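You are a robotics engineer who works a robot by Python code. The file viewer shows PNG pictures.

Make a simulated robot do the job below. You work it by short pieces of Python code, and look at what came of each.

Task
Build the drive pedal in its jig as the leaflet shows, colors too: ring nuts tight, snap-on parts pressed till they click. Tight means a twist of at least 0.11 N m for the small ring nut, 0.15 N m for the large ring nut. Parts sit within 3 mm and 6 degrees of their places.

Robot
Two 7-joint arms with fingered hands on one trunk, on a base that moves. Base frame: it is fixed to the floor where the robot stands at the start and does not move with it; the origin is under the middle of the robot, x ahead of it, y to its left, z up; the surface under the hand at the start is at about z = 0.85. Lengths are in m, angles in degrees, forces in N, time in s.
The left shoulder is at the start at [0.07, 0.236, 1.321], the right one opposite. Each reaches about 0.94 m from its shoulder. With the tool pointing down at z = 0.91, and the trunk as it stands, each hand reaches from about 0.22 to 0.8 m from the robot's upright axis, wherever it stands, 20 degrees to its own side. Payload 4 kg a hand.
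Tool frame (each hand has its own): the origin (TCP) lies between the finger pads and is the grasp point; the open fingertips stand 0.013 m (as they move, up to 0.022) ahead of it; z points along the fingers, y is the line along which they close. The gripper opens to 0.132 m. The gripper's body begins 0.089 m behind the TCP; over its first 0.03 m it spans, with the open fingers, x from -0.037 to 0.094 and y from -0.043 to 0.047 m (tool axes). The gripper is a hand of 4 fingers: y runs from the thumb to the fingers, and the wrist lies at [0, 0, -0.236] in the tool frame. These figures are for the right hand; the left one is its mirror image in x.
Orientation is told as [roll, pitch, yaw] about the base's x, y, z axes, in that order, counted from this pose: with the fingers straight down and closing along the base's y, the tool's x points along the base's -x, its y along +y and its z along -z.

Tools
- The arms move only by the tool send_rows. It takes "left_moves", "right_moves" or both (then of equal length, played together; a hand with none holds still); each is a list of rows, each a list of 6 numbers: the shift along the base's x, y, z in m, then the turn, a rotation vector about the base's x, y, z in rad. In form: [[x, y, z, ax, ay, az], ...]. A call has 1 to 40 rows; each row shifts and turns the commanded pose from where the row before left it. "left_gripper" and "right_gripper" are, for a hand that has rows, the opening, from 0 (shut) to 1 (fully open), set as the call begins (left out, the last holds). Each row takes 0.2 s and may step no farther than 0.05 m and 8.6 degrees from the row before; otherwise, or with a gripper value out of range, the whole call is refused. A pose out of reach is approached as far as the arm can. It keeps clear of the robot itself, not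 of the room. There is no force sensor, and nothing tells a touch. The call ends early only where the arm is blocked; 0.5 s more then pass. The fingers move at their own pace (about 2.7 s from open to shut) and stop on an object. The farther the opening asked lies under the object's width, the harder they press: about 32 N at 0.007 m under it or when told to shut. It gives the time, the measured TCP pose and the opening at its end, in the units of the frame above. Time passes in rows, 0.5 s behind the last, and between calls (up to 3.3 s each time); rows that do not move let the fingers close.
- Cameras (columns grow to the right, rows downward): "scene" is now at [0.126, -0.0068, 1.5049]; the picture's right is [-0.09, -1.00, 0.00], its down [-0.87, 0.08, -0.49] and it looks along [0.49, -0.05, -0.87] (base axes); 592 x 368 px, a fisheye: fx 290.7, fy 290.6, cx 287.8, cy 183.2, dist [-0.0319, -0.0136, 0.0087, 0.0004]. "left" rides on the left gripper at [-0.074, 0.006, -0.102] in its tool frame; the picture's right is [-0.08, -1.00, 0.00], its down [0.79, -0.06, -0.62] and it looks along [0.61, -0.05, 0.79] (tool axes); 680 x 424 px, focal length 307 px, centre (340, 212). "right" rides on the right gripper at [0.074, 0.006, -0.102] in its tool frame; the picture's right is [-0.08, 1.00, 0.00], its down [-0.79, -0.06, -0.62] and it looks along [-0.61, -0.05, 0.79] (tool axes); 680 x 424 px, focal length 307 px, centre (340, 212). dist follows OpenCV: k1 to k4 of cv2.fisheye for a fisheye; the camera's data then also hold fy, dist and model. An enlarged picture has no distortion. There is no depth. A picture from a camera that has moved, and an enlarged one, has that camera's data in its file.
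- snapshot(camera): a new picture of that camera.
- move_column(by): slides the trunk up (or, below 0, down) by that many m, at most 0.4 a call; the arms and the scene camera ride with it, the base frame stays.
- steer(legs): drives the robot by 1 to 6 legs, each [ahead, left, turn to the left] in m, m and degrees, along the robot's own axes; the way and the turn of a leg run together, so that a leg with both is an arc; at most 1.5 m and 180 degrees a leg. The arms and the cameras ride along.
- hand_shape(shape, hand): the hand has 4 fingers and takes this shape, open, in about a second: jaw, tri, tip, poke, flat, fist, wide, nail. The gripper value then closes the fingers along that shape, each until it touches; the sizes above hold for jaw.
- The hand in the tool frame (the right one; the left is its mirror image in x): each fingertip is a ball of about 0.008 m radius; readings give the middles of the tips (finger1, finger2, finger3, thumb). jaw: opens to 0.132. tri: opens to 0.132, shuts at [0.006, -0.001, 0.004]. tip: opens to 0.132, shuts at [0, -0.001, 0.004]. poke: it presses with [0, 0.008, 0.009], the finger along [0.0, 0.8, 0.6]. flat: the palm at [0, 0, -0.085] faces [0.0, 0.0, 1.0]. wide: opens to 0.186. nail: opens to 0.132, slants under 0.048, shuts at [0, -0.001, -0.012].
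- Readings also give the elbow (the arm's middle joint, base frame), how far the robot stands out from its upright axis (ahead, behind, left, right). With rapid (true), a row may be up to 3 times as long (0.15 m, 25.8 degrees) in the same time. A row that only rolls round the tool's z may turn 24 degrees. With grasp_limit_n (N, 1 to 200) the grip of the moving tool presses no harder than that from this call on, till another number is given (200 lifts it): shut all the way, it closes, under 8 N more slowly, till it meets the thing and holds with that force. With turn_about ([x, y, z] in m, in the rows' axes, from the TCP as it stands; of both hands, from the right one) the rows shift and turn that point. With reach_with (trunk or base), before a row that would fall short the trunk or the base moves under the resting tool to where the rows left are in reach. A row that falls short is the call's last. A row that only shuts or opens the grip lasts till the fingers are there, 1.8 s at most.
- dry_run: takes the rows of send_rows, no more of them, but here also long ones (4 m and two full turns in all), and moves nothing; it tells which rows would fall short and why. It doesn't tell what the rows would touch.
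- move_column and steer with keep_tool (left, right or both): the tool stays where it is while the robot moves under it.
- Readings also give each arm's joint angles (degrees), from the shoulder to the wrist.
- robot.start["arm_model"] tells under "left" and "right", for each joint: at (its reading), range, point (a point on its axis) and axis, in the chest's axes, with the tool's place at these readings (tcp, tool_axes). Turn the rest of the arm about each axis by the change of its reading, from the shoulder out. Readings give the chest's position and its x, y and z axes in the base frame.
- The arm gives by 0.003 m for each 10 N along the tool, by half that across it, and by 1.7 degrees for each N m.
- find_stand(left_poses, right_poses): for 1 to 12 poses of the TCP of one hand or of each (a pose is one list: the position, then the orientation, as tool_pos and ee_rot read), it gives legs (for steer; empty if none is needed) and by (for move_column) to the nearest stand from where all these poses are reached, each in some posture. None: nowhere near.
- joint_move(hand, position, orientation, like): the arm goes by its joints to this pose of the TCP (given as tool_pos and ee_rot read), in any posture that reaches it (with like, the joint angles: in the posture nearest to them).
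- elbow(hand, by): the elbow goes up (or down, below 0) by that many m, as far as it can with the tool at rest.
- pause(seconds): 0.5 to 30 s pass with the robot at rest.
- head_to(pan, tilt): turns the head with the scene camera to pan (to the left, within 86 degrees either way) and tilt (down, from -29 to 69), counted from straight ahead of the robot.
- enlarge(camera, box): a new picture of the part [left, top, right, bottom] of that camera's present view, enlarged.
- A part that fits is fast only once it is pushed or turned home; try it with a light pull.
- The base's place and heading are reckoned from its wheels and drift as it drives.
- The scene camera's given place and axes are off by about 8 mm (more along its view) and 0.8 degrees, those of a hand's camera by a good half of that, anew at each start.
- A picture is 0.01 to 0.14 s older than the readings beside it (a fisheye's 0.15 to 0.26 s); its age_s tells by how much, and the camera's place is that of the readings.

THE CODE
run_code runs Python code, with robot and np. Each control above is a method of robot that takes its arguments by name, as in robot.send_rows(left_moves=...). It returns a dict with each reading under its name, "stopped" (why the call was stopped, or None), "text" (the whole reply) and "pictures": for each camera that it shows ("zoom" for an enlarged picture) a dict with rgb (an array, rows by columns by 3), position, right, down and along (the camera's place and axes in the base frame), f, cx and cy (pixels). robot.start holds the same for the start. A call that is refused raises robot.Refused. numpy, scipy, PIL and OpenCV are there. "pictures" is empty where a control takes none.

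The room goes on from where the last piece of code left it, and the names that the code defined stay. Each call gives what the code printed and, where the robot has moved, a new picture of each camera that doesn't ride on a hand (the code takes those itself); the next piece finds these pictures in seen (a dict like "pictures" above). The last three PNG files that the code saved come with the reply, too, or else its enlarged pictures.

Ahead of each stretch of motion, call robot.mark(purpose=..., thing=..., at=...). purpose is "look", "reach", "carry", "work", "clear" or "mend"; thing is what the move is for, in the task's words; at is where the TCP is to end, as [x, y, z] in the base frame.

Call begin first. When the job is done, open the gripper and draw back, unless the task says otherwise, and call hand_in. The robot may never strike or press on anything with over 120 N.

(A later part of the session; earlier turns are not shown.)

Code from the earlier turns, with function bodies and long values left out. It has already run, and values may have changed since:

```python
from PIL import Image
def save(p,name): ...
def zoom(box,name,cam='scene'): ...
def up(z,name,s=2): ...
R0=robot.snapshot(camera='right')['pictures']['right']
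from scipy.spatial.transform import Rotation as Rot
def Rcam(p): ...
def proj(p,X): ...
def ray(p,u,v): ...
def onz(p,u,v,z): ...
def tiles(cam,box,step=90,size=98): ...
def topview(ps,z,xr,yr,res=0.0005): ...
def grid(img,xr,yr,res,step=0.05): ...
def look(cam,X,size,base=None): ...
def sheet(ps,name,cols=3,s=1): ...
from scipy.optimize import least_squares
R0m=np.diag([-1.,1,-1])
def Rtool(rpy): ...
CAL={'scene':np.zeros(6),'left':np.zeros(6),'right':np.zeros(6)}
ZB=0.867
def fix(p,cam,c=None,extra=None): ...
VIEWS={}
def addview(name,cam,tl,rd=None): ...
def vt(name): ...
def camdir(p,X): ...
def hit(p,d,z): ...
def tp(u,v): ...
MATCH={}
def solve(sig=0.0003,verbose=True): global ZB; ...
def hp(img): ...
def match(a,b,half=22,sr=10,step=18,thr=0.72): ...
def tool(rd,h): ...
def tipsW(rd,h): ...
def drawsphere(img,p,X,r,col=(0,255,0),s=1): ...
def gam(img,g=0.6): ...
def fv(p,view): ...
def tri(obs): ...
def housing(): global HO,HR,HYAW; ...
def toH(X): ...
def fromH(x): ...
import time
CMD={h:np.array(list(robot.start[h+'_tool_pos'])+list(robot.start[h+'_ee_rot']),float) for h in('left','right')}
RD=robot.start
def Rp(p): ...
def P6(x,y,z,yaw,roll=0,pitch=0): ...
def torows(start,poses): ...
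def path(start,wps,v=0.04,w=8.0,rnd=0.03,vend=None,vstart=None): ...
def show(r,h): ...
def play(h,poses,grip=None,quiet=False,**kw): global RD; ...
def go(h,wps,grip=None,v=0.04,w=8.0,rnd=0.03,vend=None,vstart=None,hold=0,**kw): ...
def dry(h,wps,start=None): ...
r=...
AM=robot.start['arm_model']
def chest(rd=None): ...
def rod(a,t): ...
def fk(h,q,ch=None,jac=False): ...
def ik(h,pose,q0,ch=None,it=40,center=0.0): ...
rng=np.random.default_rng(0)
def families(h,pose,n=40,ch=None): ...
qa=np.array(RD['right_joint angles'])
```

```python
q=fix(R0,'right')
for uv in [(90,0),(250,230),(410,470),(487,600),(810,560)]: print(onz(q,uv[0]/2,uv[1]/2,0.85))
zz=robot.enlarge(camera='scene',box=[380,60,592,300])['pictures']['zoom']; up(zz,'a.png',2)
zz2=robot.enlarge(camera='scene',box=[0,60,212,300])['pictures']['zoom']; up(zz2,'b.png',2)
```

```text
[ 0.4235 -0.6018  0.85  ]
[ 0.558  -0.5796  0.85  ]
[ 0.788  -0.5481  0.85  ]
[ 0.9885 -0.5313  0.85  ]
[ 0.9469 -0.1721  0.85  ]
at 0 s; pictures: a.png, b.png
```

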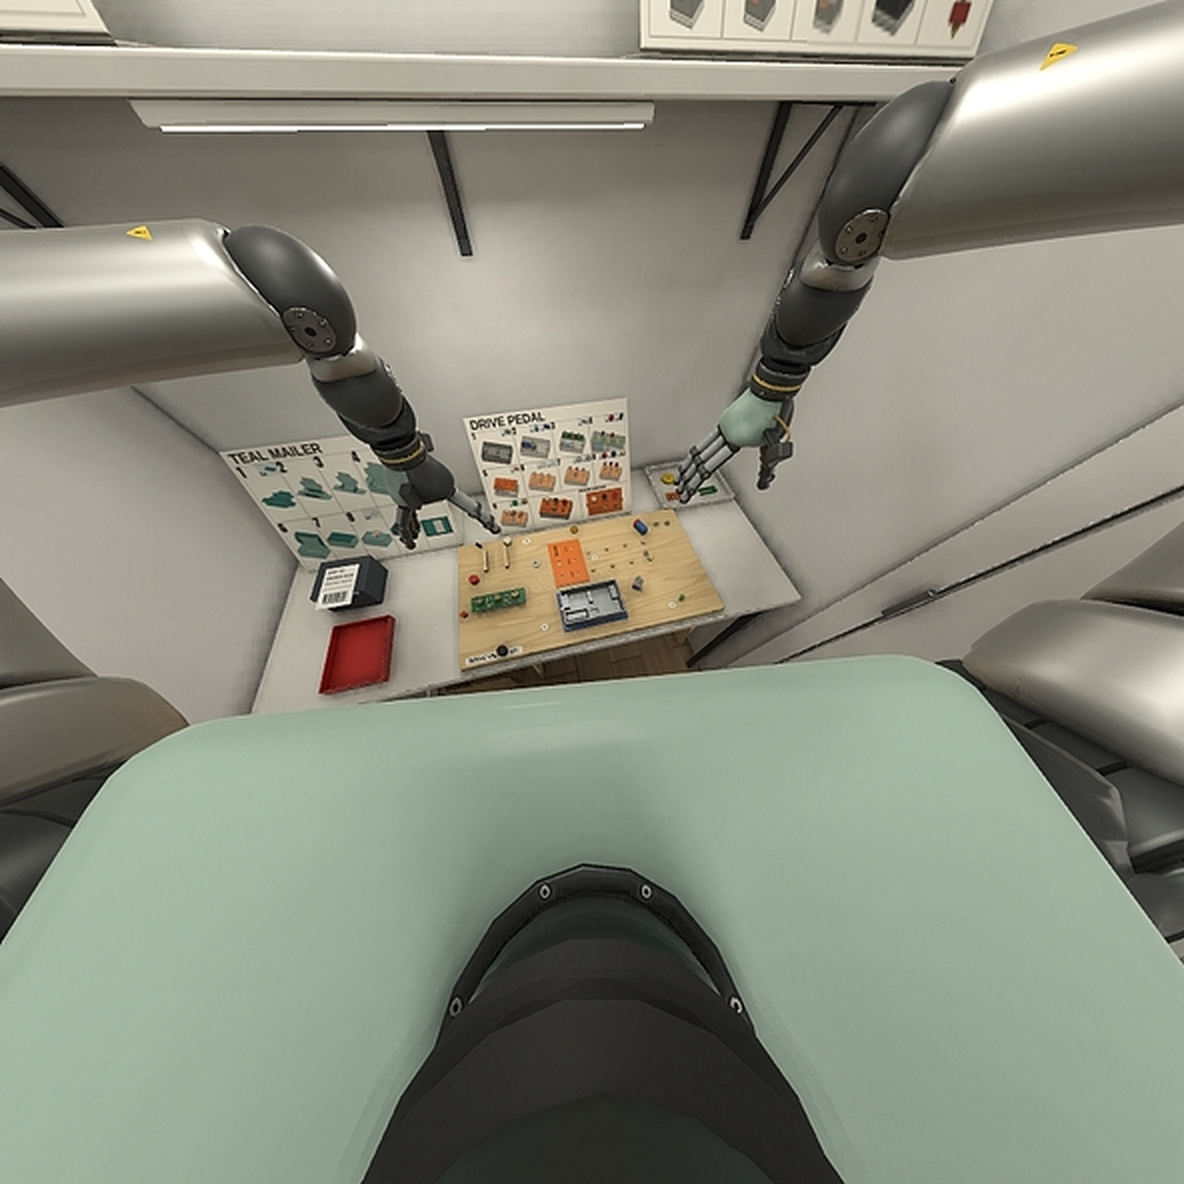

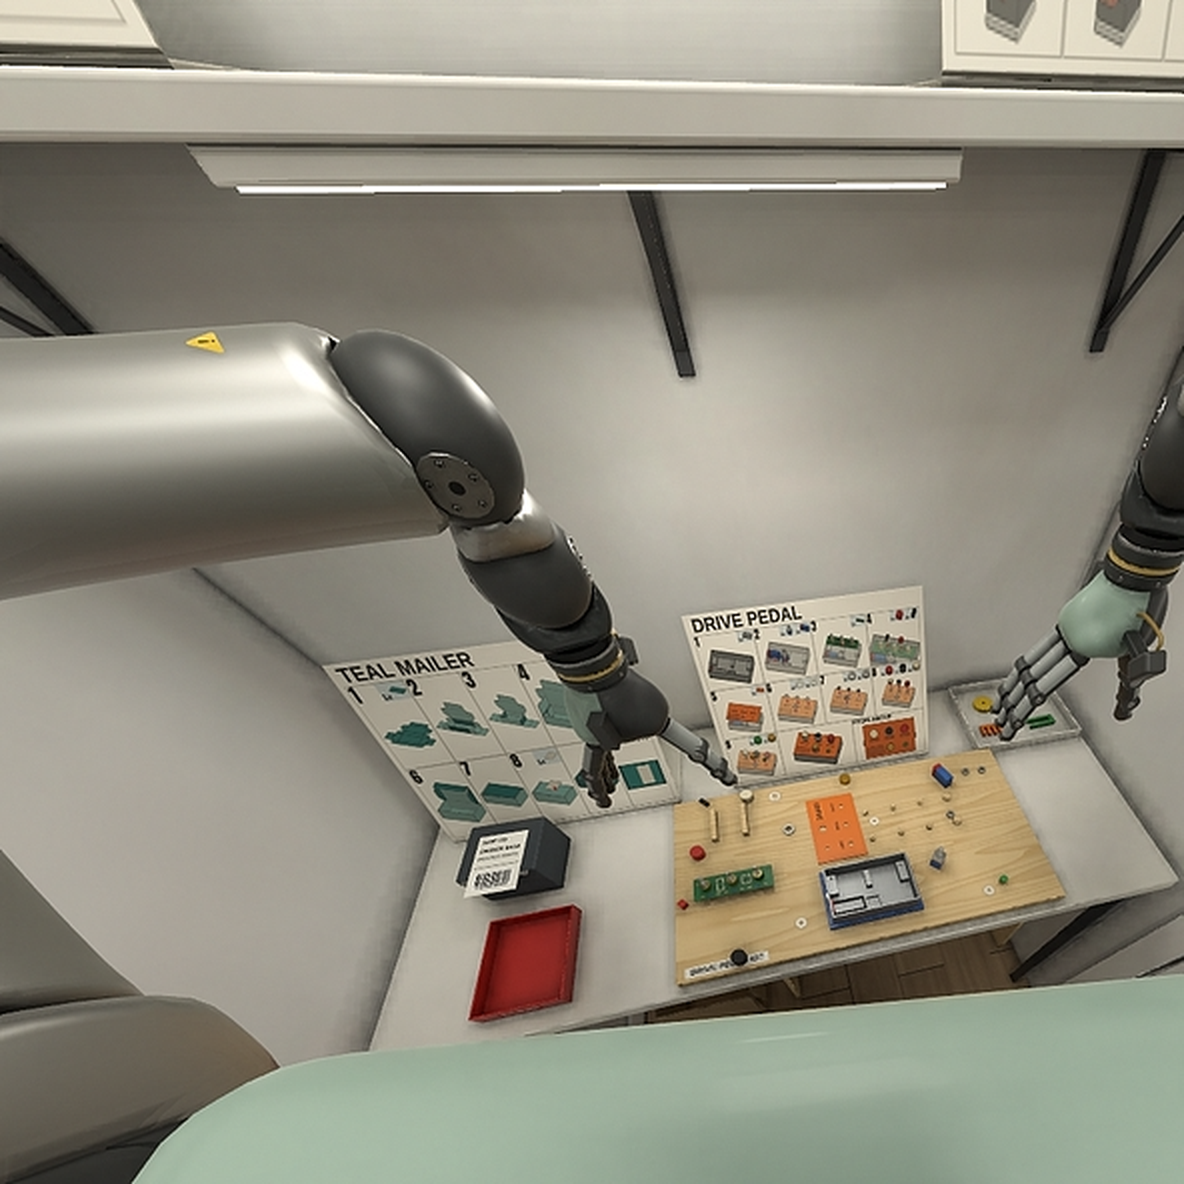

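```python
q=fix(zz2,'scene')
for uv in [(372,1048),(440,830),(682,790)]: print('table left edge',onz(q,uv[0]/2,uv[1]/2,0.85))
q=fix(zz,'scene')
for uv in [(800,597),(735,497),(255,708),(300,568)]: print('table edge',onz(q,uv[0]/2,uv[1]/2,0.85))
for uv in [(690,668),(757,614)]: print('floor',onz(q,uv[0]/2,uv[1]/2,0.0))
z=robot.enlarge(camera='left',box=[150,190,530,424])['pictures']['zoom']; Image.fromarray(gam(z['rgb'],0.7)).resize((1360,848),Image.LANCZOS).save('a.png'); zfl=z
```

```text
table left edge [0.2467 0.7163 0.85  ]
table left edge [0.6417 0.7755 0.85  ]
table left edge [0.6994 0.3239 0.85  ]
table edge [ 0.4063 -0.6001  0.85  ]
table edge [ 0.7894 -0.5561  0.85  ]
table edge [0.255  0.7156 0.85  ]
table edge [0.6273 0.7673 0.85  ]
floor [ 0.4203 -0.5776  0.    ]
floor [ 0.695 -1.062  0.   ]
at 0 s; pictures: a.png
```

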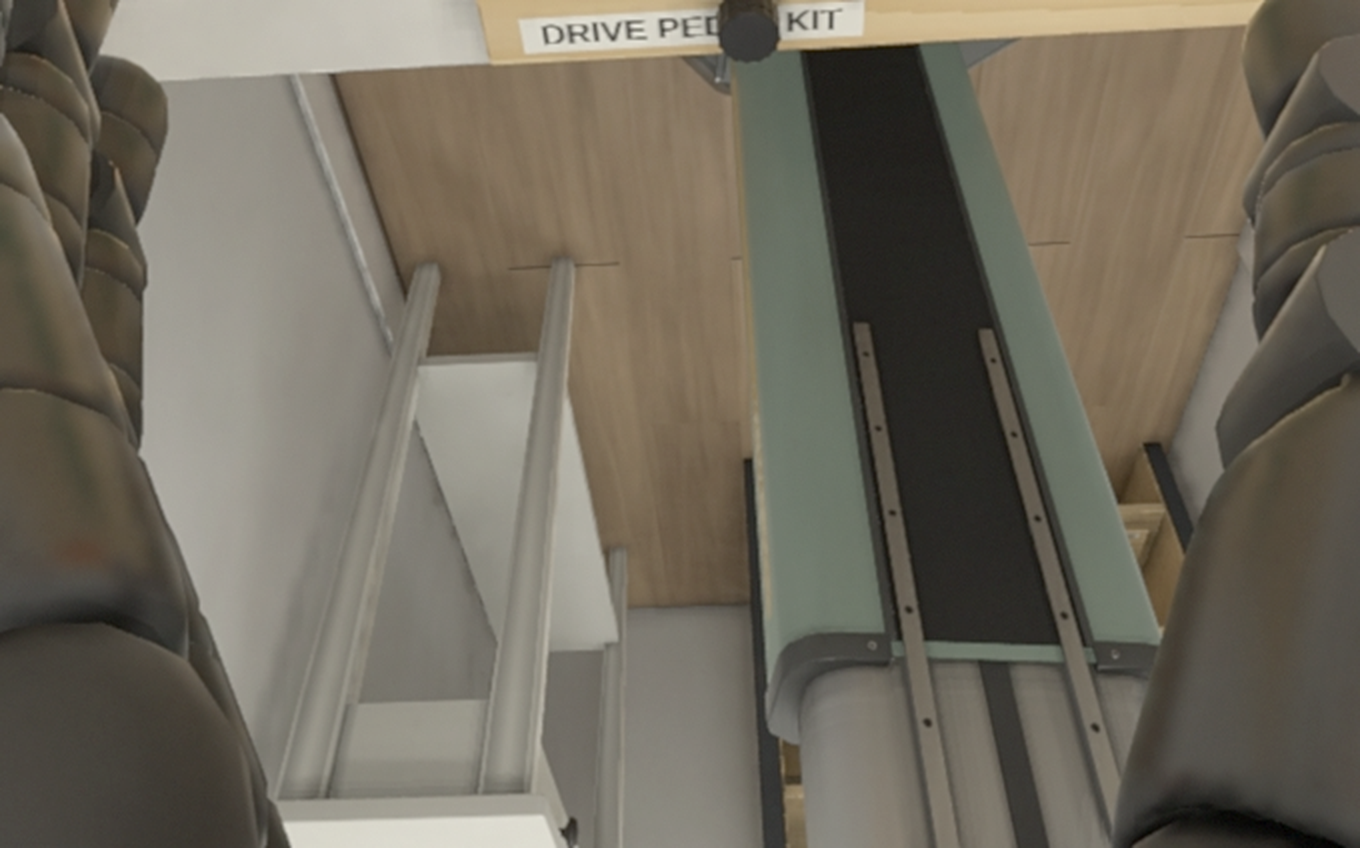

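```python
T={'right':[(0.469,-0.163,0.89),(0.40,-0.04,0.9),(0.40,-0.04,1.0),(0.445,-0.08,0.91),(0.435,0.01,0.91),(0.66,-0.2,0.88),(0.665,-0.29,0.87),(0.68,0,0.875),(0.40,-0.245,0.87),(0.555,0.02,0.87),(0.37,0.085,0.87),(0.56,0.11,0.87),(0.64,0.14,0.87),(0.46,0.2,0.89)],
   'left':[(0.46,0.2,0.89),(0.445,-0.08,0.91),(0.40,-0.04,0.91),(0.40,-0.04,1.0),(0.65,0.28,0.87),(0.425,0.285,0.87),(0.32,0.185,0.88),(0.37,0.085,0.87),(0.65,0.14,0.87),(0.68,0,0.875),(0.555,0.02,0.87)]}
for dx,dy,dz in((0,0.08,0),(0.0,0.08,-0.05),(0.03,0.07,0)):
    ch=(chest()[0]+np.array([dx,dy,dz]),chest()[1]); print(dx,dy,dz)
    for h in T:
        o=[]
        for p in T[h]:
            q,e,m,pt=ik(h,P6(*p,90),[96,20,-122,90,-61,0,0],ch,it=50,center=10); o.append('%.0f%s'%(m,'!' if e>1e-3 else ''))
        print('  ',h,o)
```

```text
0 0.08 0
   right ['21', '23', '17', '22', '24', '21', '21', '13', '20', '24', '24', '19', '0!', '11']
   left ['23', '5', '11', '12', '22', '22', '15', '24', '20', '0!', '14']
0.0 0.08 -0.05
   right ['19', '20', '15', '21', '24', '19', '19', '18', '16', '23', '24', '20', '1', '11']
   left ['23', '5', '12', '13', '21', '21', '9', '24', '20', '0!', '15']
0.03 0.07 0
   right ['21', '20', '12', '22', '24', '22', '22', '21', '20', '24', '23', '20', '3', '10']
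   left ['23', '7', '12', '13', '23', '21', '10', '23', '22', '0!', '18']
at 0 s; pictures: none, as the robot has not moved
```

```python
def sync(h,rd=None):
    rd=rd or RD; e=np.array(rd[h+'_ee_rot'],float); e[2]=CMD[h][5]+(e[2]-CMD[h][5]+180)%360-180
    CMD[h]=np.r_[rd[h+'_tool_pos'],e]
robot.mark(purpose='reach',thing='footswitch',at=[0.469,-0.163,0.89])
RD=robot.steer(legs=[[0.01,0.075,0]]); print(RD['text'])
sync('left');sync('right')
if not RD['stopped']:
    RD=robot.hand_shape(shape='tip',hand='right'); print(RD['right_fingertips'],RD['right_tool_pos'])
    qb,e,m,pt=ik('right',P6(0.469,-0.163,1.03,145),[96,31,-122,107,-61,-3,-70],it=80,center=10); print(qb,m)
```

```text
time: 3.7
left_tool_pos: [0.4931, 0.2722, 1.1102]
left_ee_rot: [0.0, 0.2, 0.0]
left_grip_width: 0.1315
left_shape: jaw
left_fingertips: [[-0.0235, 0.0736, 0.0048], [-0.0002, 0.0738, 0.005], [0.0224, 0.0732, 0.0051], [0.0001, -0.0758, 0.0046]]
left_joint angles: [117.9, 43.3, -107.8, 113.3, -83.8, 19.0, -112.1]
left_elbow: [0.3241, 0.507, 1.4412]
right_tool_pos: [0.5017, -0.2206, 1.1708]
right_ee_rot: [0.0, 0.1, 0.0]
right_grip_width: 0.1321
right_shape: jaw
right_fingertips: [[0.023, 0.0741, 0.0054], [0.0006, 0.0736, 0.0053], [-0.0231, 0.074, 0.0045], [0.0002, -0.075, 0.0041]]
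right_joint angles: [-36.0, 139.8, 44.0, 111.0, -70.5, 33.7, 60.3]
right_elbow: [0.2599, -0.3903, 1.5319]
trunk travel left (down, up): [-0.8, 0.14]
robot x, y, heading: [0.0065, 0.0559, 0.1]
stands out: [0.586, 0.288, 0.527, 0.526]
chest position: [0.013, 0.0527, 1.3197]
chest axes: [[1.0, 0.0, -0.0034], [0.0, 1.0, 0.0001], [0.0034, -0.0001, 1.0]]
head pan, tilt: [-5.4, 60.5]
stopped in leg 1: the robot was blocked (the scanner: something stands in the base's way); the commanded pose is now the measured one
at 4 s; pictures: scene
```

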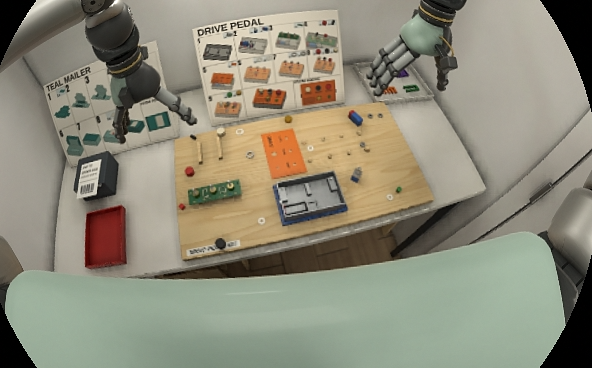

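```python
S1=tiles('scene',[160,90,440,265],step=70); addview('S1','scene',S1,RD)
LT1=tiles('left',[240,0,680,220],step=100,size=110); addview('L1','left',LT1,RD)
RT1=tiles('right',[250,0,680,220],step=100,size=110); addview('R1','right',RT1,RD)
RD=robot.hand_shape(shape='tip',hand='right'); print(RD['right_fingertips'],RD['right_tool_pos'])
qb,e,m,pt=ik('right',P6(0.469,-0.163,1.03,145),[96,31,-122,107,-61,-3,-70],it=80,center=10); print(qb,m)
RD=robot.joint_move(hand='right',position=[0.469,-0.163,1.03],orientation=[0,0,145],like=[float(v) for v in qb]); print(RD['text'])
CMD['right']=P6(0.469,-0.163,1.03,145)
p=robot.snapshot(camera='right')['pictures']['right']; up(p,'a.png')
```

```text
[[0.0223, 0.097, -0.0072], [0.0006, 0.0736, 0.0053], [-0.0231, 0.0967, -0.0077], [-0.0001, -0.0757, 0.0044]] [0.5017, -0.2206, 1.1708]
[ 120.7582   40.5462 -126.105   119.4257  -65.9046   12.8101  -70.7461] 18.09541484466851
time: 11.4
left_tool_pos: [0.4932, 0.2724, 1.1101]
left_ee_rot: [0.0, 0.2, 0.0]
left_grip_width: 0.1315
left_shape: jaw
left_fingertips: [[-0.0235, 0.0736, 0.0048], [-0.0002, 0.0738, 0.005], [0.0224, 0.0732, 0.0051], [0.0001, -0.0758, 0.0046]]
left_joint angles: [117.8, 43.3, -107.6, 113.3, -84.0, 19.0, -112.2]
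left_elbow: [0.3241, 0.507, 1.4412]
right_tool_pos: [0.4681, -0.1614, 1.0302]
right_ee_rot: [-0.1, 0.0, 145.2]
right_grip_width: 0.1321
right_shape: tip
right_fingertips: [[0.0229, 0.1023, -0.0118], [0.0006, 0.0736, 0.0053], [-0.0232, 0.1027, -0.0119], [-0.0001, -0.0757, 0.0044]]
right_joint angles: [119.4, 41.9, -123.8, 120.1, -67.8, 11.9, -71.0]
right_elbow: [0.3233, -0.3919, 1.4436]
trunk travel left (down, up): [-0.8, 0.14]
robot x, y, heading: [0.0065, 0.056, 0.1]
stands out: [0.586, 0.288, 0.527, 0.528]
chest position: [0.0132, 0.0529, 1.3193]
chest axes: [[1.0, 0.0, -0.0036], [0.0, 1.0, 0.0], [0.0036, 0.0, 1.0]]
head pan, tilt: [-5.4, 60.5]
at 11 s; pictures: scene, a.png
```

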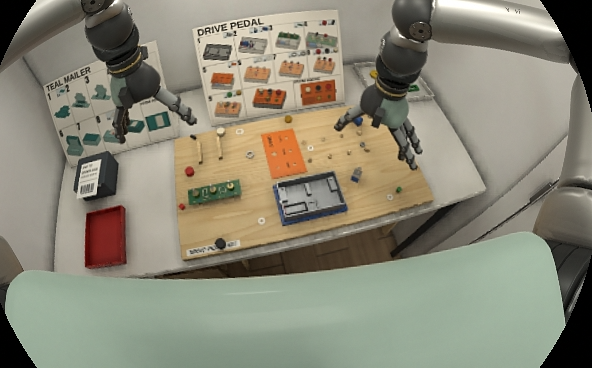

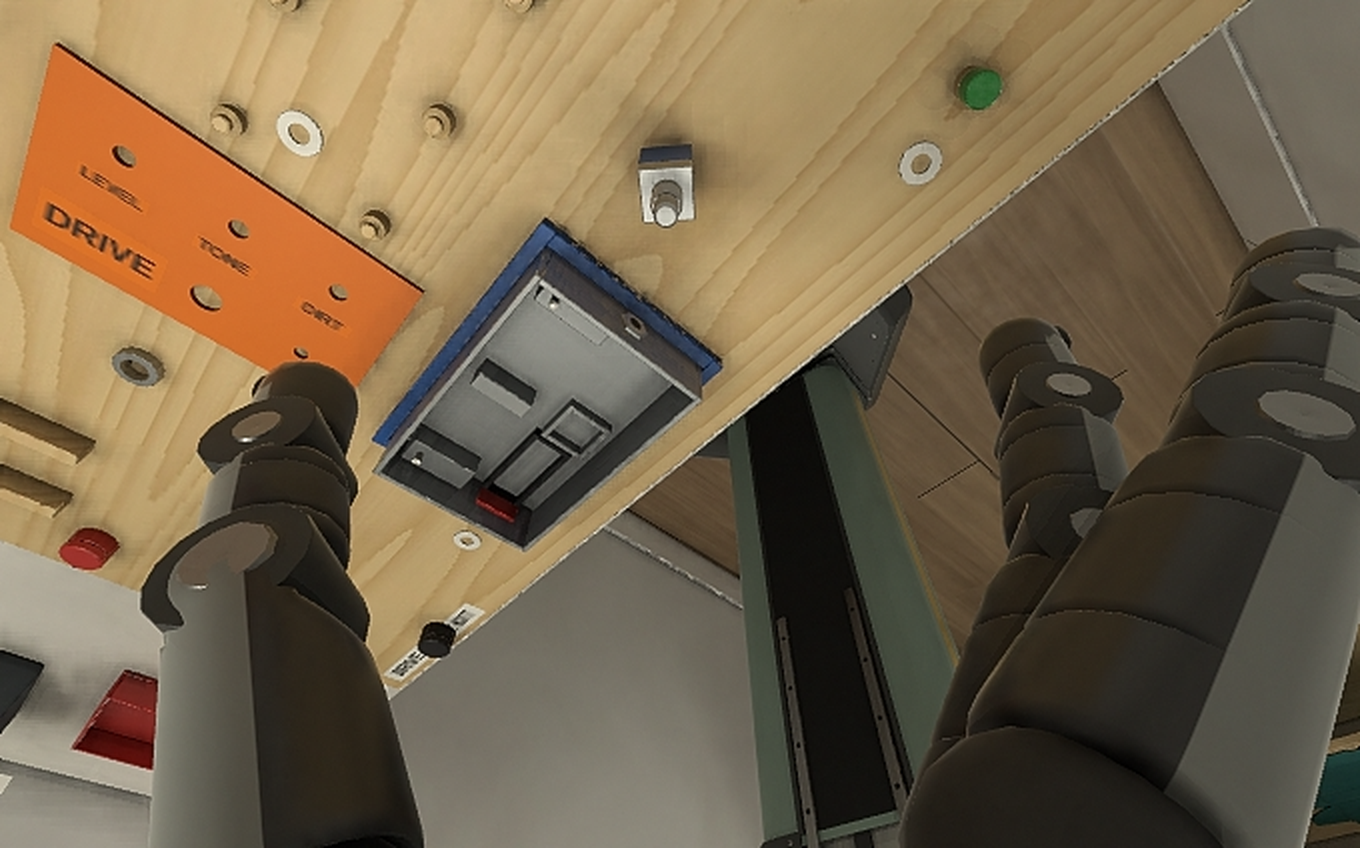

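```python
def htiles(cam,box=(0,0,680,424),zf=3.0):
    w,h=680/zf,424/zf; x0,y0,x1,y1=box; out=[]
    for y in np.linspace(y0,y1-h,max(1,int(np.ceil((y1-y0-h)/(h*0.93)))+1)):
        for x in np.linspace(x0,x1-w,max(1,int(np.ceil((x1-x0-w)/(w*0.93)))+1)):
            out.append(robot.enlarge(camera=cam,box=[int(x),int(y),int(x+w),int(y+h)])['pictures']['zoom'])
    return out
addview('R2','right',htiles('right',(0,0,680,300),4),RD)
OLD=('S0','L0','R0')
def solve(sig=0.0002,verbose=True):
    global ZB
    names=[n for n in VIEWS if any(n in k for k in MATCH)]
    cams=['scene','left','right']
    def unpack(x):
        C={c:x[6*i:6*i+6] for i,c in enumerate(cams)}; E={n:x[22+6*i:28+6*i] for i,n in enumerate(names)}
        return C,x[18],E
    def res(x,detail=False):
        C,zb,E=unpack(x); P={n:fix(VIEWS[n]['t'][0],VIEWS[n]['cam'],C[VIEWS[n]['cam']],E[n]) for n in E}
        r=[];D={}
        for (a,b),(da,db) in MATCH.items():
            d=(hit(P[a],da,zb)-hit(P[b],db,zb))[:,:2]*(0.65/(P['S0']['position'][2]-zb)); D[(a,b)]=d
            w=min(1,np.sqrt(60/len(d))); q=d.ravel()/sig
            r.append(w*np.sign(q)*np.sqrt(2*(np.sqrt(1+q*q)-1)))
        if detail: return D
        r.append(C['scene']/np.array([.01,.01,.016,.014,.014,.014]))
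        for c in('left','right'): r.append(C[c]/np.array([.003,.003,.004,.007,.007,.007]))
        G=x[19:22]; r.append(G/np.array([.005,.005,.01]))
        for n in names:
            e=E[n].copy()
            if n in OLD:
                p=VIEWS[n]['t'][0]['position']; e[0]-=G[0]-G[2]*p[1]; e[1]-=G[1]+G[2]*p[0]; e[5]-=G[2]
            r.append(e/np.array([.0007,.0007,.0007,.0015,.0015,.0015])/(2 if n[0]=='S' else 1))
        return np.concatenate(r)
    x0=np.concatenate([CAL[c] for c in cams]+[[ZB],np.zeros(3)]+[VIEWS[n]['e'] for n in names])
    s=least_squares(res,x0,x_scale=0.001,max_nfev=30)
    C,ZB,E=unpack(s.x); CAL.update({k:v.copy() for k,v in C.items()})
    for n in names: VIEWS[n]['e']=E[n].copy()
    sd=np.sqrt(np.diag(np.linalg.inv(s.jac.T@s.jac)))
    if verbose:
        for i,c in enumerate(cams): print(c,np.round(CAL[c][:3]*1000,2),np.round(np.degrees(CAL[c][3:]),2),'sd',np.round(sd[6*i:6*i+3]*1000,2),np.round(np.degrees(sd[6*i+3:6*i+6]),2))
        print('ZB %.4f sd %.4f'%(ZB,sd[18]),'G',s.x[19:22])
        for k,d in res(s.x,True).items(): print(k,len(d),'med mm %.2f'%(1000*np.median(np.linalg.norm(d,axis=1))),np.round(VIEWS[k[1]]['e'][:3]*1000,2),np.round(np.degrees(VIEWS[k[1]]['e'][3:]),2))
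t0=time.time()
for n in('S1','L1','R1','R2'):
    A,B,o=match('S0',n,sr=25,step=24); print(n,len(o),np.median(o[:,2:]-o[:,:2],0)*0.4)
solve(verbose=False)
for a,n in(('S0','S1'),('S0','L1'),('S0','R1'),('S0','R2'),('R1','R2'),('R0','R2')):
    A,B,o=match(a,n,sr=6)
solve(); print(time.time()-t0)
```

```text
S1 647 [0.6051 0.4057]
L1 140 [0.2261 1.5876]
R1 303 [-0.1566 -1.0846]
R2 146 [-5.2803 -0.1596]
scene [-1.79  6.84 -1.77] [-0.49  0.31 -0.01] sd [2.01 1.96 3.09] [0.12 0.16 0.22]
left [0.27 0.87 0.76] [-0.49  0.13  0.11] sd [2.11 2.05 2.4 ] [0.07 0.15 0.18]
right [3.87 0.84 0.97] [-0.39 -0.1   0.05] sd [0.52 1.57 2.  ] [0.05 0.14 0.18]
ZB 0.8708 sd 0.0029 G [-0.0004 -0.0004  0.0003]
('S0', 'L0') 292 med mm 0.09 [-0.87 -0.22  0.33] [ 0.03  0.02 -0.01]
('S0', 'R0') 540 med mm 0.10 [ 0.04 -0.24  0.33] [ 0.07  0.   -0.01]
('S0', 'S1') 1178 med mm 0.10 [ 0.02  0.17 -0.01] [-0.02  0.02  0.  ]
('S0', 'L1') 270 med mm 0.08 [ 0.32 -0.02 -0.32] [-0.04  0.01  0.03]
('S0', 'R1') 547 med mm 0.11 [-0.29  0.08 -0.26] [-0.05  0.07  0.03]
('S0', 'R2') 303 med mm 0.08 [-0.03 -0.1  -0.07] [ 0.07  0.06 -0.01]
('R1', 'R2') 124 med mm 0.06 [-0.03 -0.1  -0.07] [ 0.07  0.06 -0.01]
('R0', 'R2') 115 med mm 0.05 [-0.03 -0.1  -0.07] [ 0.07  0.06 -0.01]
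40.8471519947052
at 11 s; pictures: 144_zoom.png, 145_zoom.png, 146_zoom.png
```

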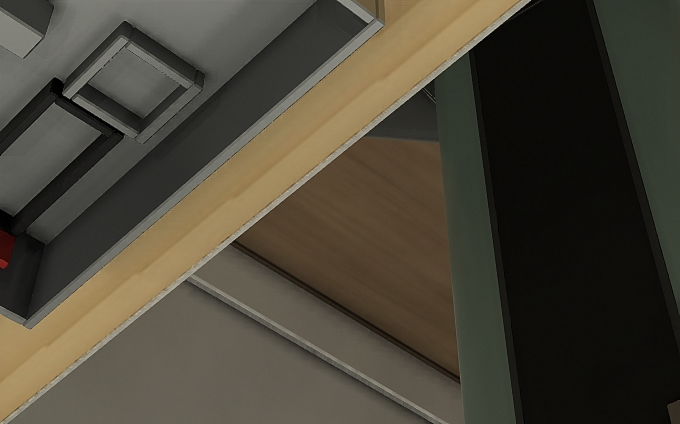

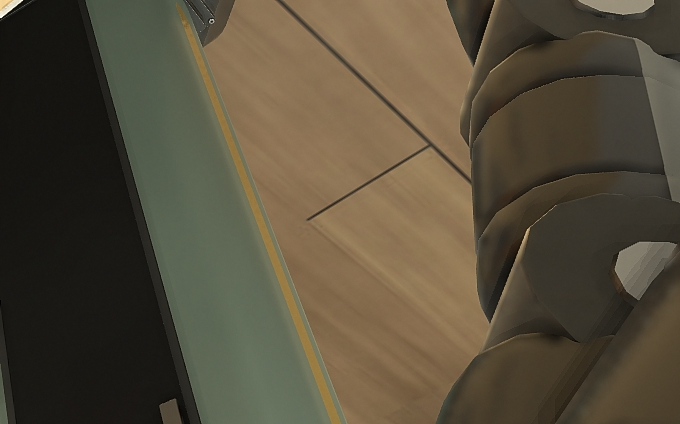

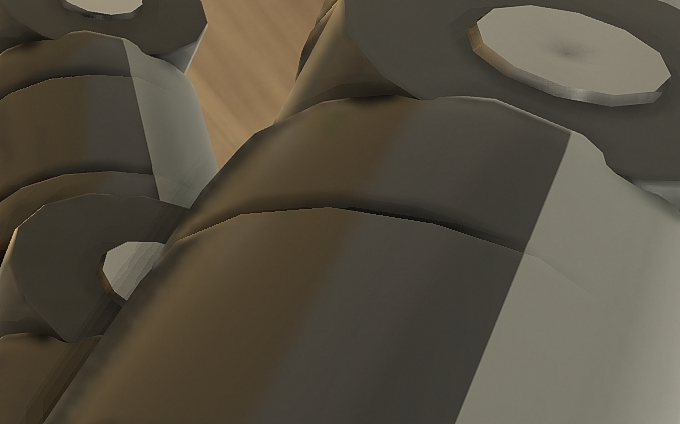

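```python
def base(cam): return robot.snapshot(camera=cam)['pictures'][cam]
b=base('right'); T=tipsW(RD,'right'); ims=[]; ZT=[]
for i in (3,1,0):
    z=look('right',T[i],90,b); ZT.append(z); q=fix(z,'right'); im=gam(z['rgb']).copy()
    for t in T: drawsphere(im,q,t,0.008)
    ims.append(im)
z=look('left',T[3],100) if False else None
sb=base('scene'); z=look('scene',(T[1]+T[3])/2+[0,0,0.03],110,sb); im=gam(z['rgb'],0.8).copy(); q=fv(z,'S1')
for t in T: drawsphere(im,q,t,0.008)
Image.fromarray(im).resize((1184,1184),Image.LANCZOS).save('b.png')
sheet(ims,'a.png',2,1.15)
```

```text
at 11 s; pictures: b.png, a.png
```

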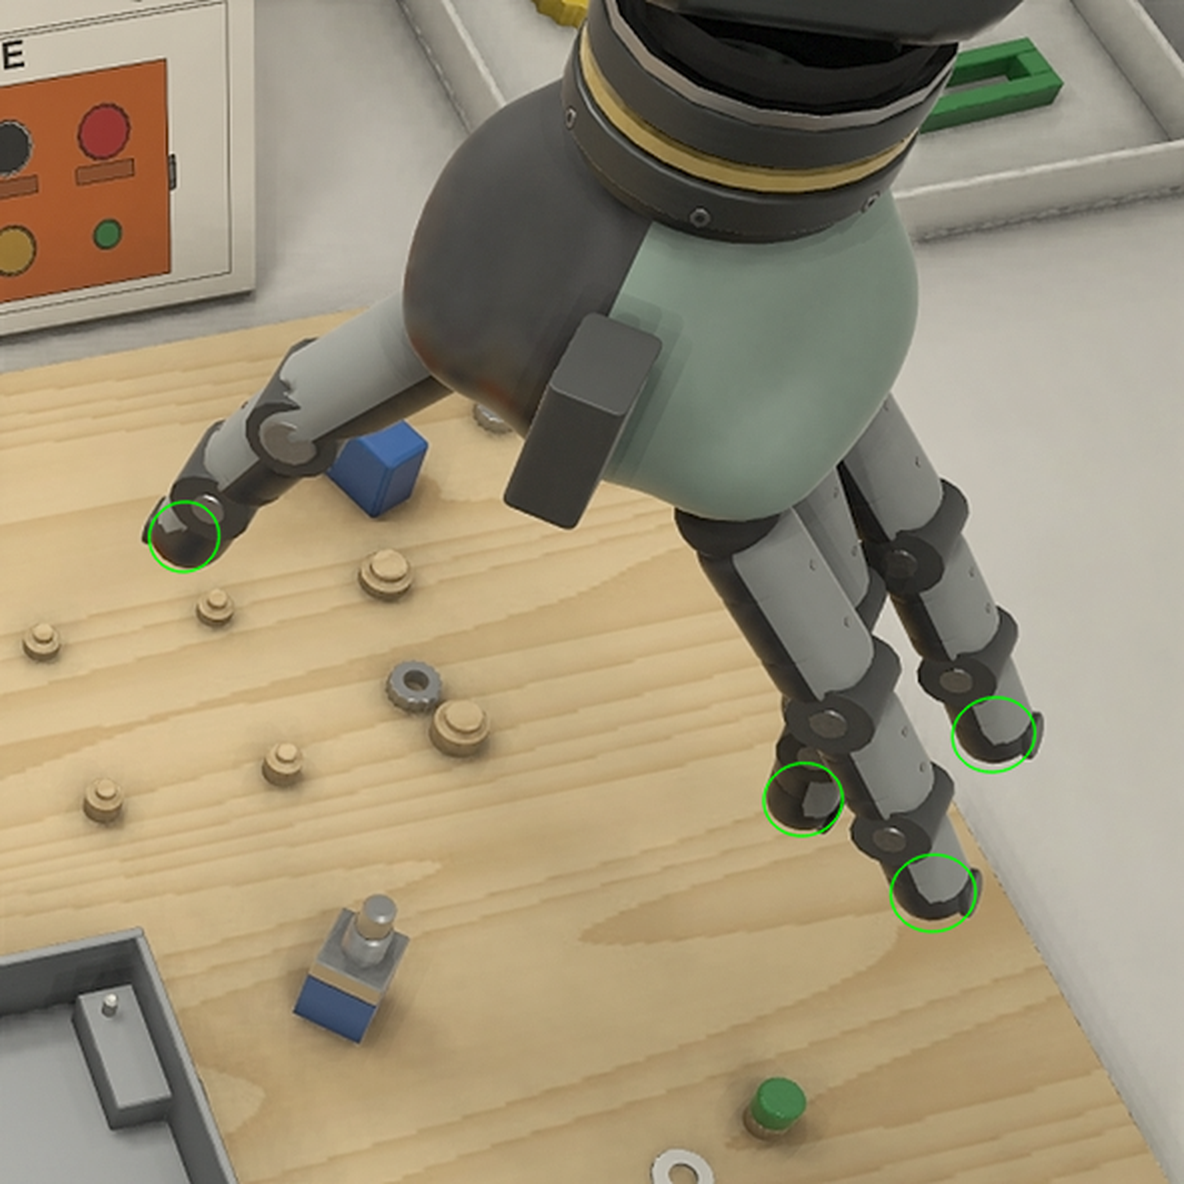

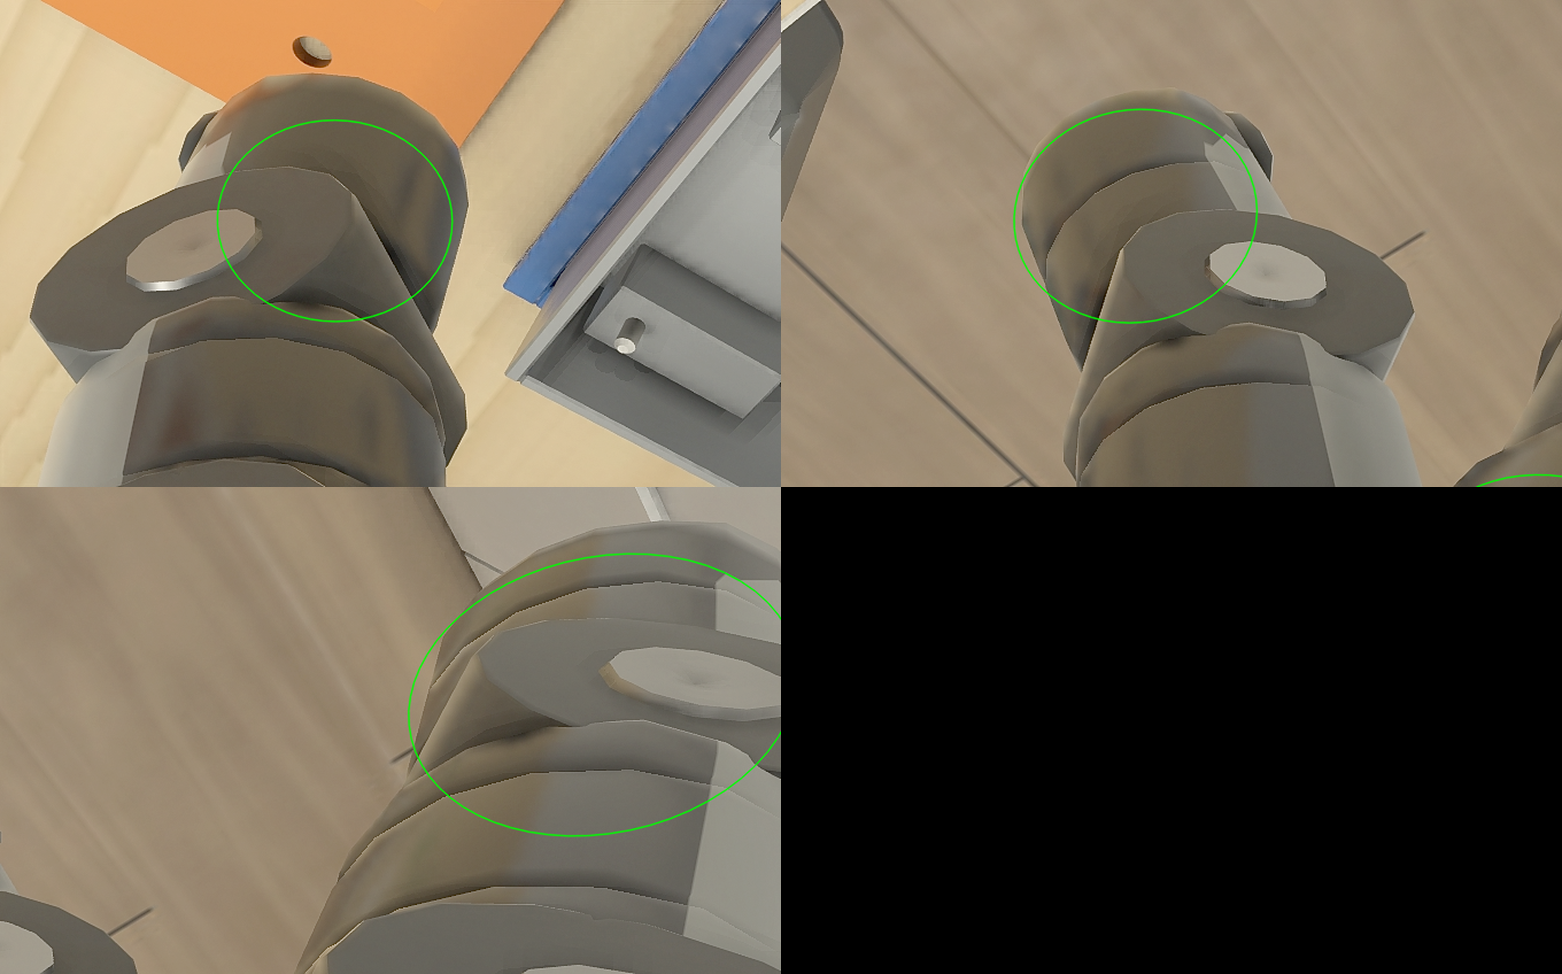

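```python
for n,v in VIEWS.items():
    if v['cam']=='scene': continue
    p,R=tool(v['rd'],v['cam']); q=v['t'][0]; print(n,(q['position']-p)@R,Rot.from_matrix(R.T@Rcam(q)).as_rotvec(degrees=True))
sil=[(0,3,[(232,96),(262,79),(312,73),(360,77),(405,93),(438,120),(461,152),(468,200)],(0,0)),
(1,1,[(1022,175),(1030,145),(1052,121),(1095,99),(1140,88),(1180,90),(1212,102)],(782,0)),
(2,0,[(440,630),(485,588),(540,551),(610,526),(665,521),(720,526),(775,550)],(0,487))]
T=tipsW(RD,'right')
def rs(x):
    c=CAL['right'].copy(); c[:3]=x[:3]; r=[]
    for k,i,pts,o in sil:
        q=fix(ZT[k],'right',c)
        for u,v in pts:
            d=ray(q,(u-o[0])/1.15,(v-o[1])/1.15); w=T[i]-q['position']; r.append((np.linalg.norm(np.cross(d,w))-(x[3] if i==3 else x[4]))/0.0004)
    return np.r_[r,(x[3]-0.009)/0.0005,(x[4]-0.008)/0.0005,x[:3]/0.005]
s=least_squares(rs,np.r_[CAL['right'][:3],0.009,0.008],x_scale=0.001); print(s.x*1000,np.sqrt(np.diag(np.linalg.inv(s.jac.T@s.jac)))*1000,np.round(s.fun,1))
c=CAL['right'].copy(); c[:3]=s.x[:3]; p,R=tool(RD,'right'); print((fix(ZT[0],'right',c)['position']-p)@R,(fix(ZT[0],'right')['position']-p)@R)
```

```text
L0 [-0.0737  0.0061 -0.0996] [-28.755   31.1904 -90.6174]
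R0 [ 0.0746  0.0061 -0.1005] [-28.8426 -31.3     90.6025]
L1 [-0.0736  0.0065 -0.1013] [-28.8423  31.1754 -90.5946]
R1 [ 0.0739  0.0059 -0.0998] [-29.0373 -31.295   90.6591]
R2 [ 0.0757  0.0062 -0.1008] [-28.914  -31.128   90.6465]
[4.0779 2.5465 2.1619 9.9589 7.861 ] [0.1917 0.3159 0.3009 0.268  0.2403] [ 0.1  0.6 -0.1  0.1  0.4  0.3  0.5 -0.3  0.5  1.2  0.7 -0.4 -0.4 -0.2 -0.1  0.1 -1.1 -0.9 -0.4 -0.1  0.3  0.6  1.9 -0.3  0.8  0.5  0.4]
[ 0.072   0.01   -0.1007] [ 0.0741  0.0099 -0.1006]
at 11 s; pictures: none, as the robot has not moved
```

```python
NOM={'right':(np.array([0.074,0.006,-0.102]),Rot.from_rotvec([-28.88,-31.22,90.62],degrees=True).as_matrix()),
     'left':(np.array([-0.074,0.006,-0.102]),Rot.from_rotvec([-28.88,31.22,-90.62],degrees=True).as_matrix())}
def mount(h,c=None):
    c=CAL[h] if c is None else c; p,R=NOM[h]; return p+R@c[:3],R@Rot.from_rotvec(c[3:]).as_matrix()
import inspect
_solve0=solve
def solve(sig=0.0002,verbose=True,tipfit={'right':np.array([0.072,0.010,-0.1007])}):
    global ZB
    names=[n for n in VIEWS if any(n in k for k in MATCH)]
    cams=['scene','left','right']
    def unpack(x):
        C={c:x[6*i:6*i+6] for i,c in enumerate(cams)}; E={n:x[22+6*i:28+6*i] for i,n in enumerate(names)}
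        return C,x[18],E
    def res(x,detail=False):
        C,zb,E=unpack(x); P={n:fix(VIEWS[n]['t'][0],VIEWS[n]['cam'],C[VIEWS[n]['cam']],E[n]) for n in E}
        r=[];D={}
        for (a,b),(da,db) in MATCH.items():
            d=(hit(P[a],da,zb)-hit(P[b],db,zb))[:,:2]*(0.65/(P['S0']['position'][2]-zb)); D[(a,b)]=d
            w=min(1,np.sqrt(60/len(d))); q=d.ravel()/sig
            r.append(w*np.sign(q)*np.sqrt(2*(np.sqrt(1+q*q)-1)))
        if detail: return D
        r.append(C['scene']/np.array([.01,.01,.016,.014,.014,.014]))
        for c in('left','right'): r.append(C[c]/np.array([.003,.003,.004,.007,.007,.007]))
        for c,t in tipfit.items(): r.append((mount(c,C[c])[0]-t)/0.0004)
        G=x[19:22]; r.append(G/np.array([.005,.005,.01]))
        for n in names:
            e=E[n].copy()
            if n in OLD:
                p=VIEWS[n]['t'][0]['position']; e[0]-=G[0]-G[2]*p[1]; e[1]-=G[1]+G[2]*p[0]; e[5]-=G[2]
            r.append(e/np.array([.0004,.0004,.0004,.001,.001,.001])/(2 if n[0]=='S' else 1))
        return np.concatenate(r)
    x0=np.concatenate([CAL[c] for c in cams]+[[ZB],np.zeros(3)]+[VIEWS[n]['e'] for n in names])
    s=least_squares(res,x0,x_scale=0.001,max_nfev=25)
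    C,ZB,E=unpack(s.x); CAL.update({k:v.copy() for k,v in C.items()})
    for n in names: VIEWS[n]['e']=E[n].copy()
    sd=np.sqrt(np.diag(np.linalg.inv(s.jac.T@s.jac)))
    if verbose:
        for i,c in enumerate(cams): print(c,np.round(CAL[c][:3]*1000,2),np.round(np.degrees(CAL[c][3:]),2),'sd',np.round(sd[6*i:6*i+3]*1000,2),np.round(np.degrees(sd[6*i+3:6*i+6]),2))
        print('ZB %.4f sd %.4f'%(ZB,sd[18]),'G',s.x[19:22],mount('left')[0],mount('right')[0])
        for k,d in res(s.x,True).items(): print(k,len(d),'med mm %.2f'%(1000*np.median(np.linalg.norm(d,axis=1))),np.round(VIEWS[k[1]]['e'][:3]*1000,2),np.round(np.degrees(VIEWS[k[1]]['e'][3:]),2))
solve()
def truetool(q,h):
    mp,mR=mount(h); R=Rcam(q)@mR.T; return q['position']-R@mp,R
def pose6(p,R,ref):
    e=Rot.from_matrix(R@R0m).as_euler('xyz',degrees=True); e[2]=ref[5]+(e[2]-ref[5]+180)%360-180; return np.r_[p,e]
print(pose6(*truetool(vt('R2')[0],'right'),CMD['right']))
W=housing(); print(HO,HYAW)
z1=look('right',(0.469,-0.163,0.895),72,b); z2=look('right',fromH([-22,15,10]),72,b)
def big(z,name,g=0.8,s=2): Image.fromarray(gam(z['rgb'] if isinstance(z,dict) else z,g)).resize((680*s,424*s) if (z['rgb'] if isinstance(z,dict) else z).shape[1]==680 else (592*s,592*s),Image.LANCZOS).save(name)
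big(z1,'a.png');big(z2,'b.png',0.6)
```

```text
scene [-1.57  7.18 -0.4 ] [-0.49  0.31 -0.02] sd [1.59 1.1  1.5 ] [0.08 0.13 0.19]
left [0.74 0.34 1.58] [-0.5   0.13  0.1 ] sd [1.52 1.42 1.18] [0.06 0.13 0.16]
right [4.   0.33 1.88] [-0.39 -0.1   0.05] sd [0.26 0.32 0.35] [0.04 0.13 0.16]
ZB 0.8702 sd 0.0011 G [-0.0005 -0.0003  0.0003] [-0.0728  0.0052 -0.101 ] [ 0.0723  0.0099 -0.1007]
('S0', 'L0') 292 med mm 0.09 [-0.82 -0.11  0.24] [ 0.02  0.02 -0.01]
('S0', 'R0') 540 med mm 0.11 [-0.14 -0.2   0.26] [ 0.07 -0.   -0.  ]
('S0', 'S1') 1178 med mm 0.10 [0.02 0.15 0.01] [-0.01  0.01  0.  ]
('S0', 'L1') 270 med mm 0.09 [ 0.24 -0.05 -0.25] [-0.03 -0.01  0.03]
('S0', 'R1') 547 med mm 0.10 [-0.39  0.03 -0.3 ] [-0.05  0.08  0.03]
('S0', 'R2') 303 med mm 0.08 [ 0.15 -0.01  0.06] [ 0.06  0.05 -0.01]
('R1', 'R2') 124 med mm 0.06 [ 0.15 -0.01  0.06] [ 0.06  0.05 -0.01]
('R0', 'R2') 115 med mm 0.05 [ 0.15 -0.01  0.06] [ 0.06  0.05 -0.01]
[  0.4694  -0.1626   1.0291  -0.0392  -0.0455 145.1985]
[ 0.4237 -0.0364  0.8702] 8.05887315928987
at 11 s; pictures: a.png, b.png
```

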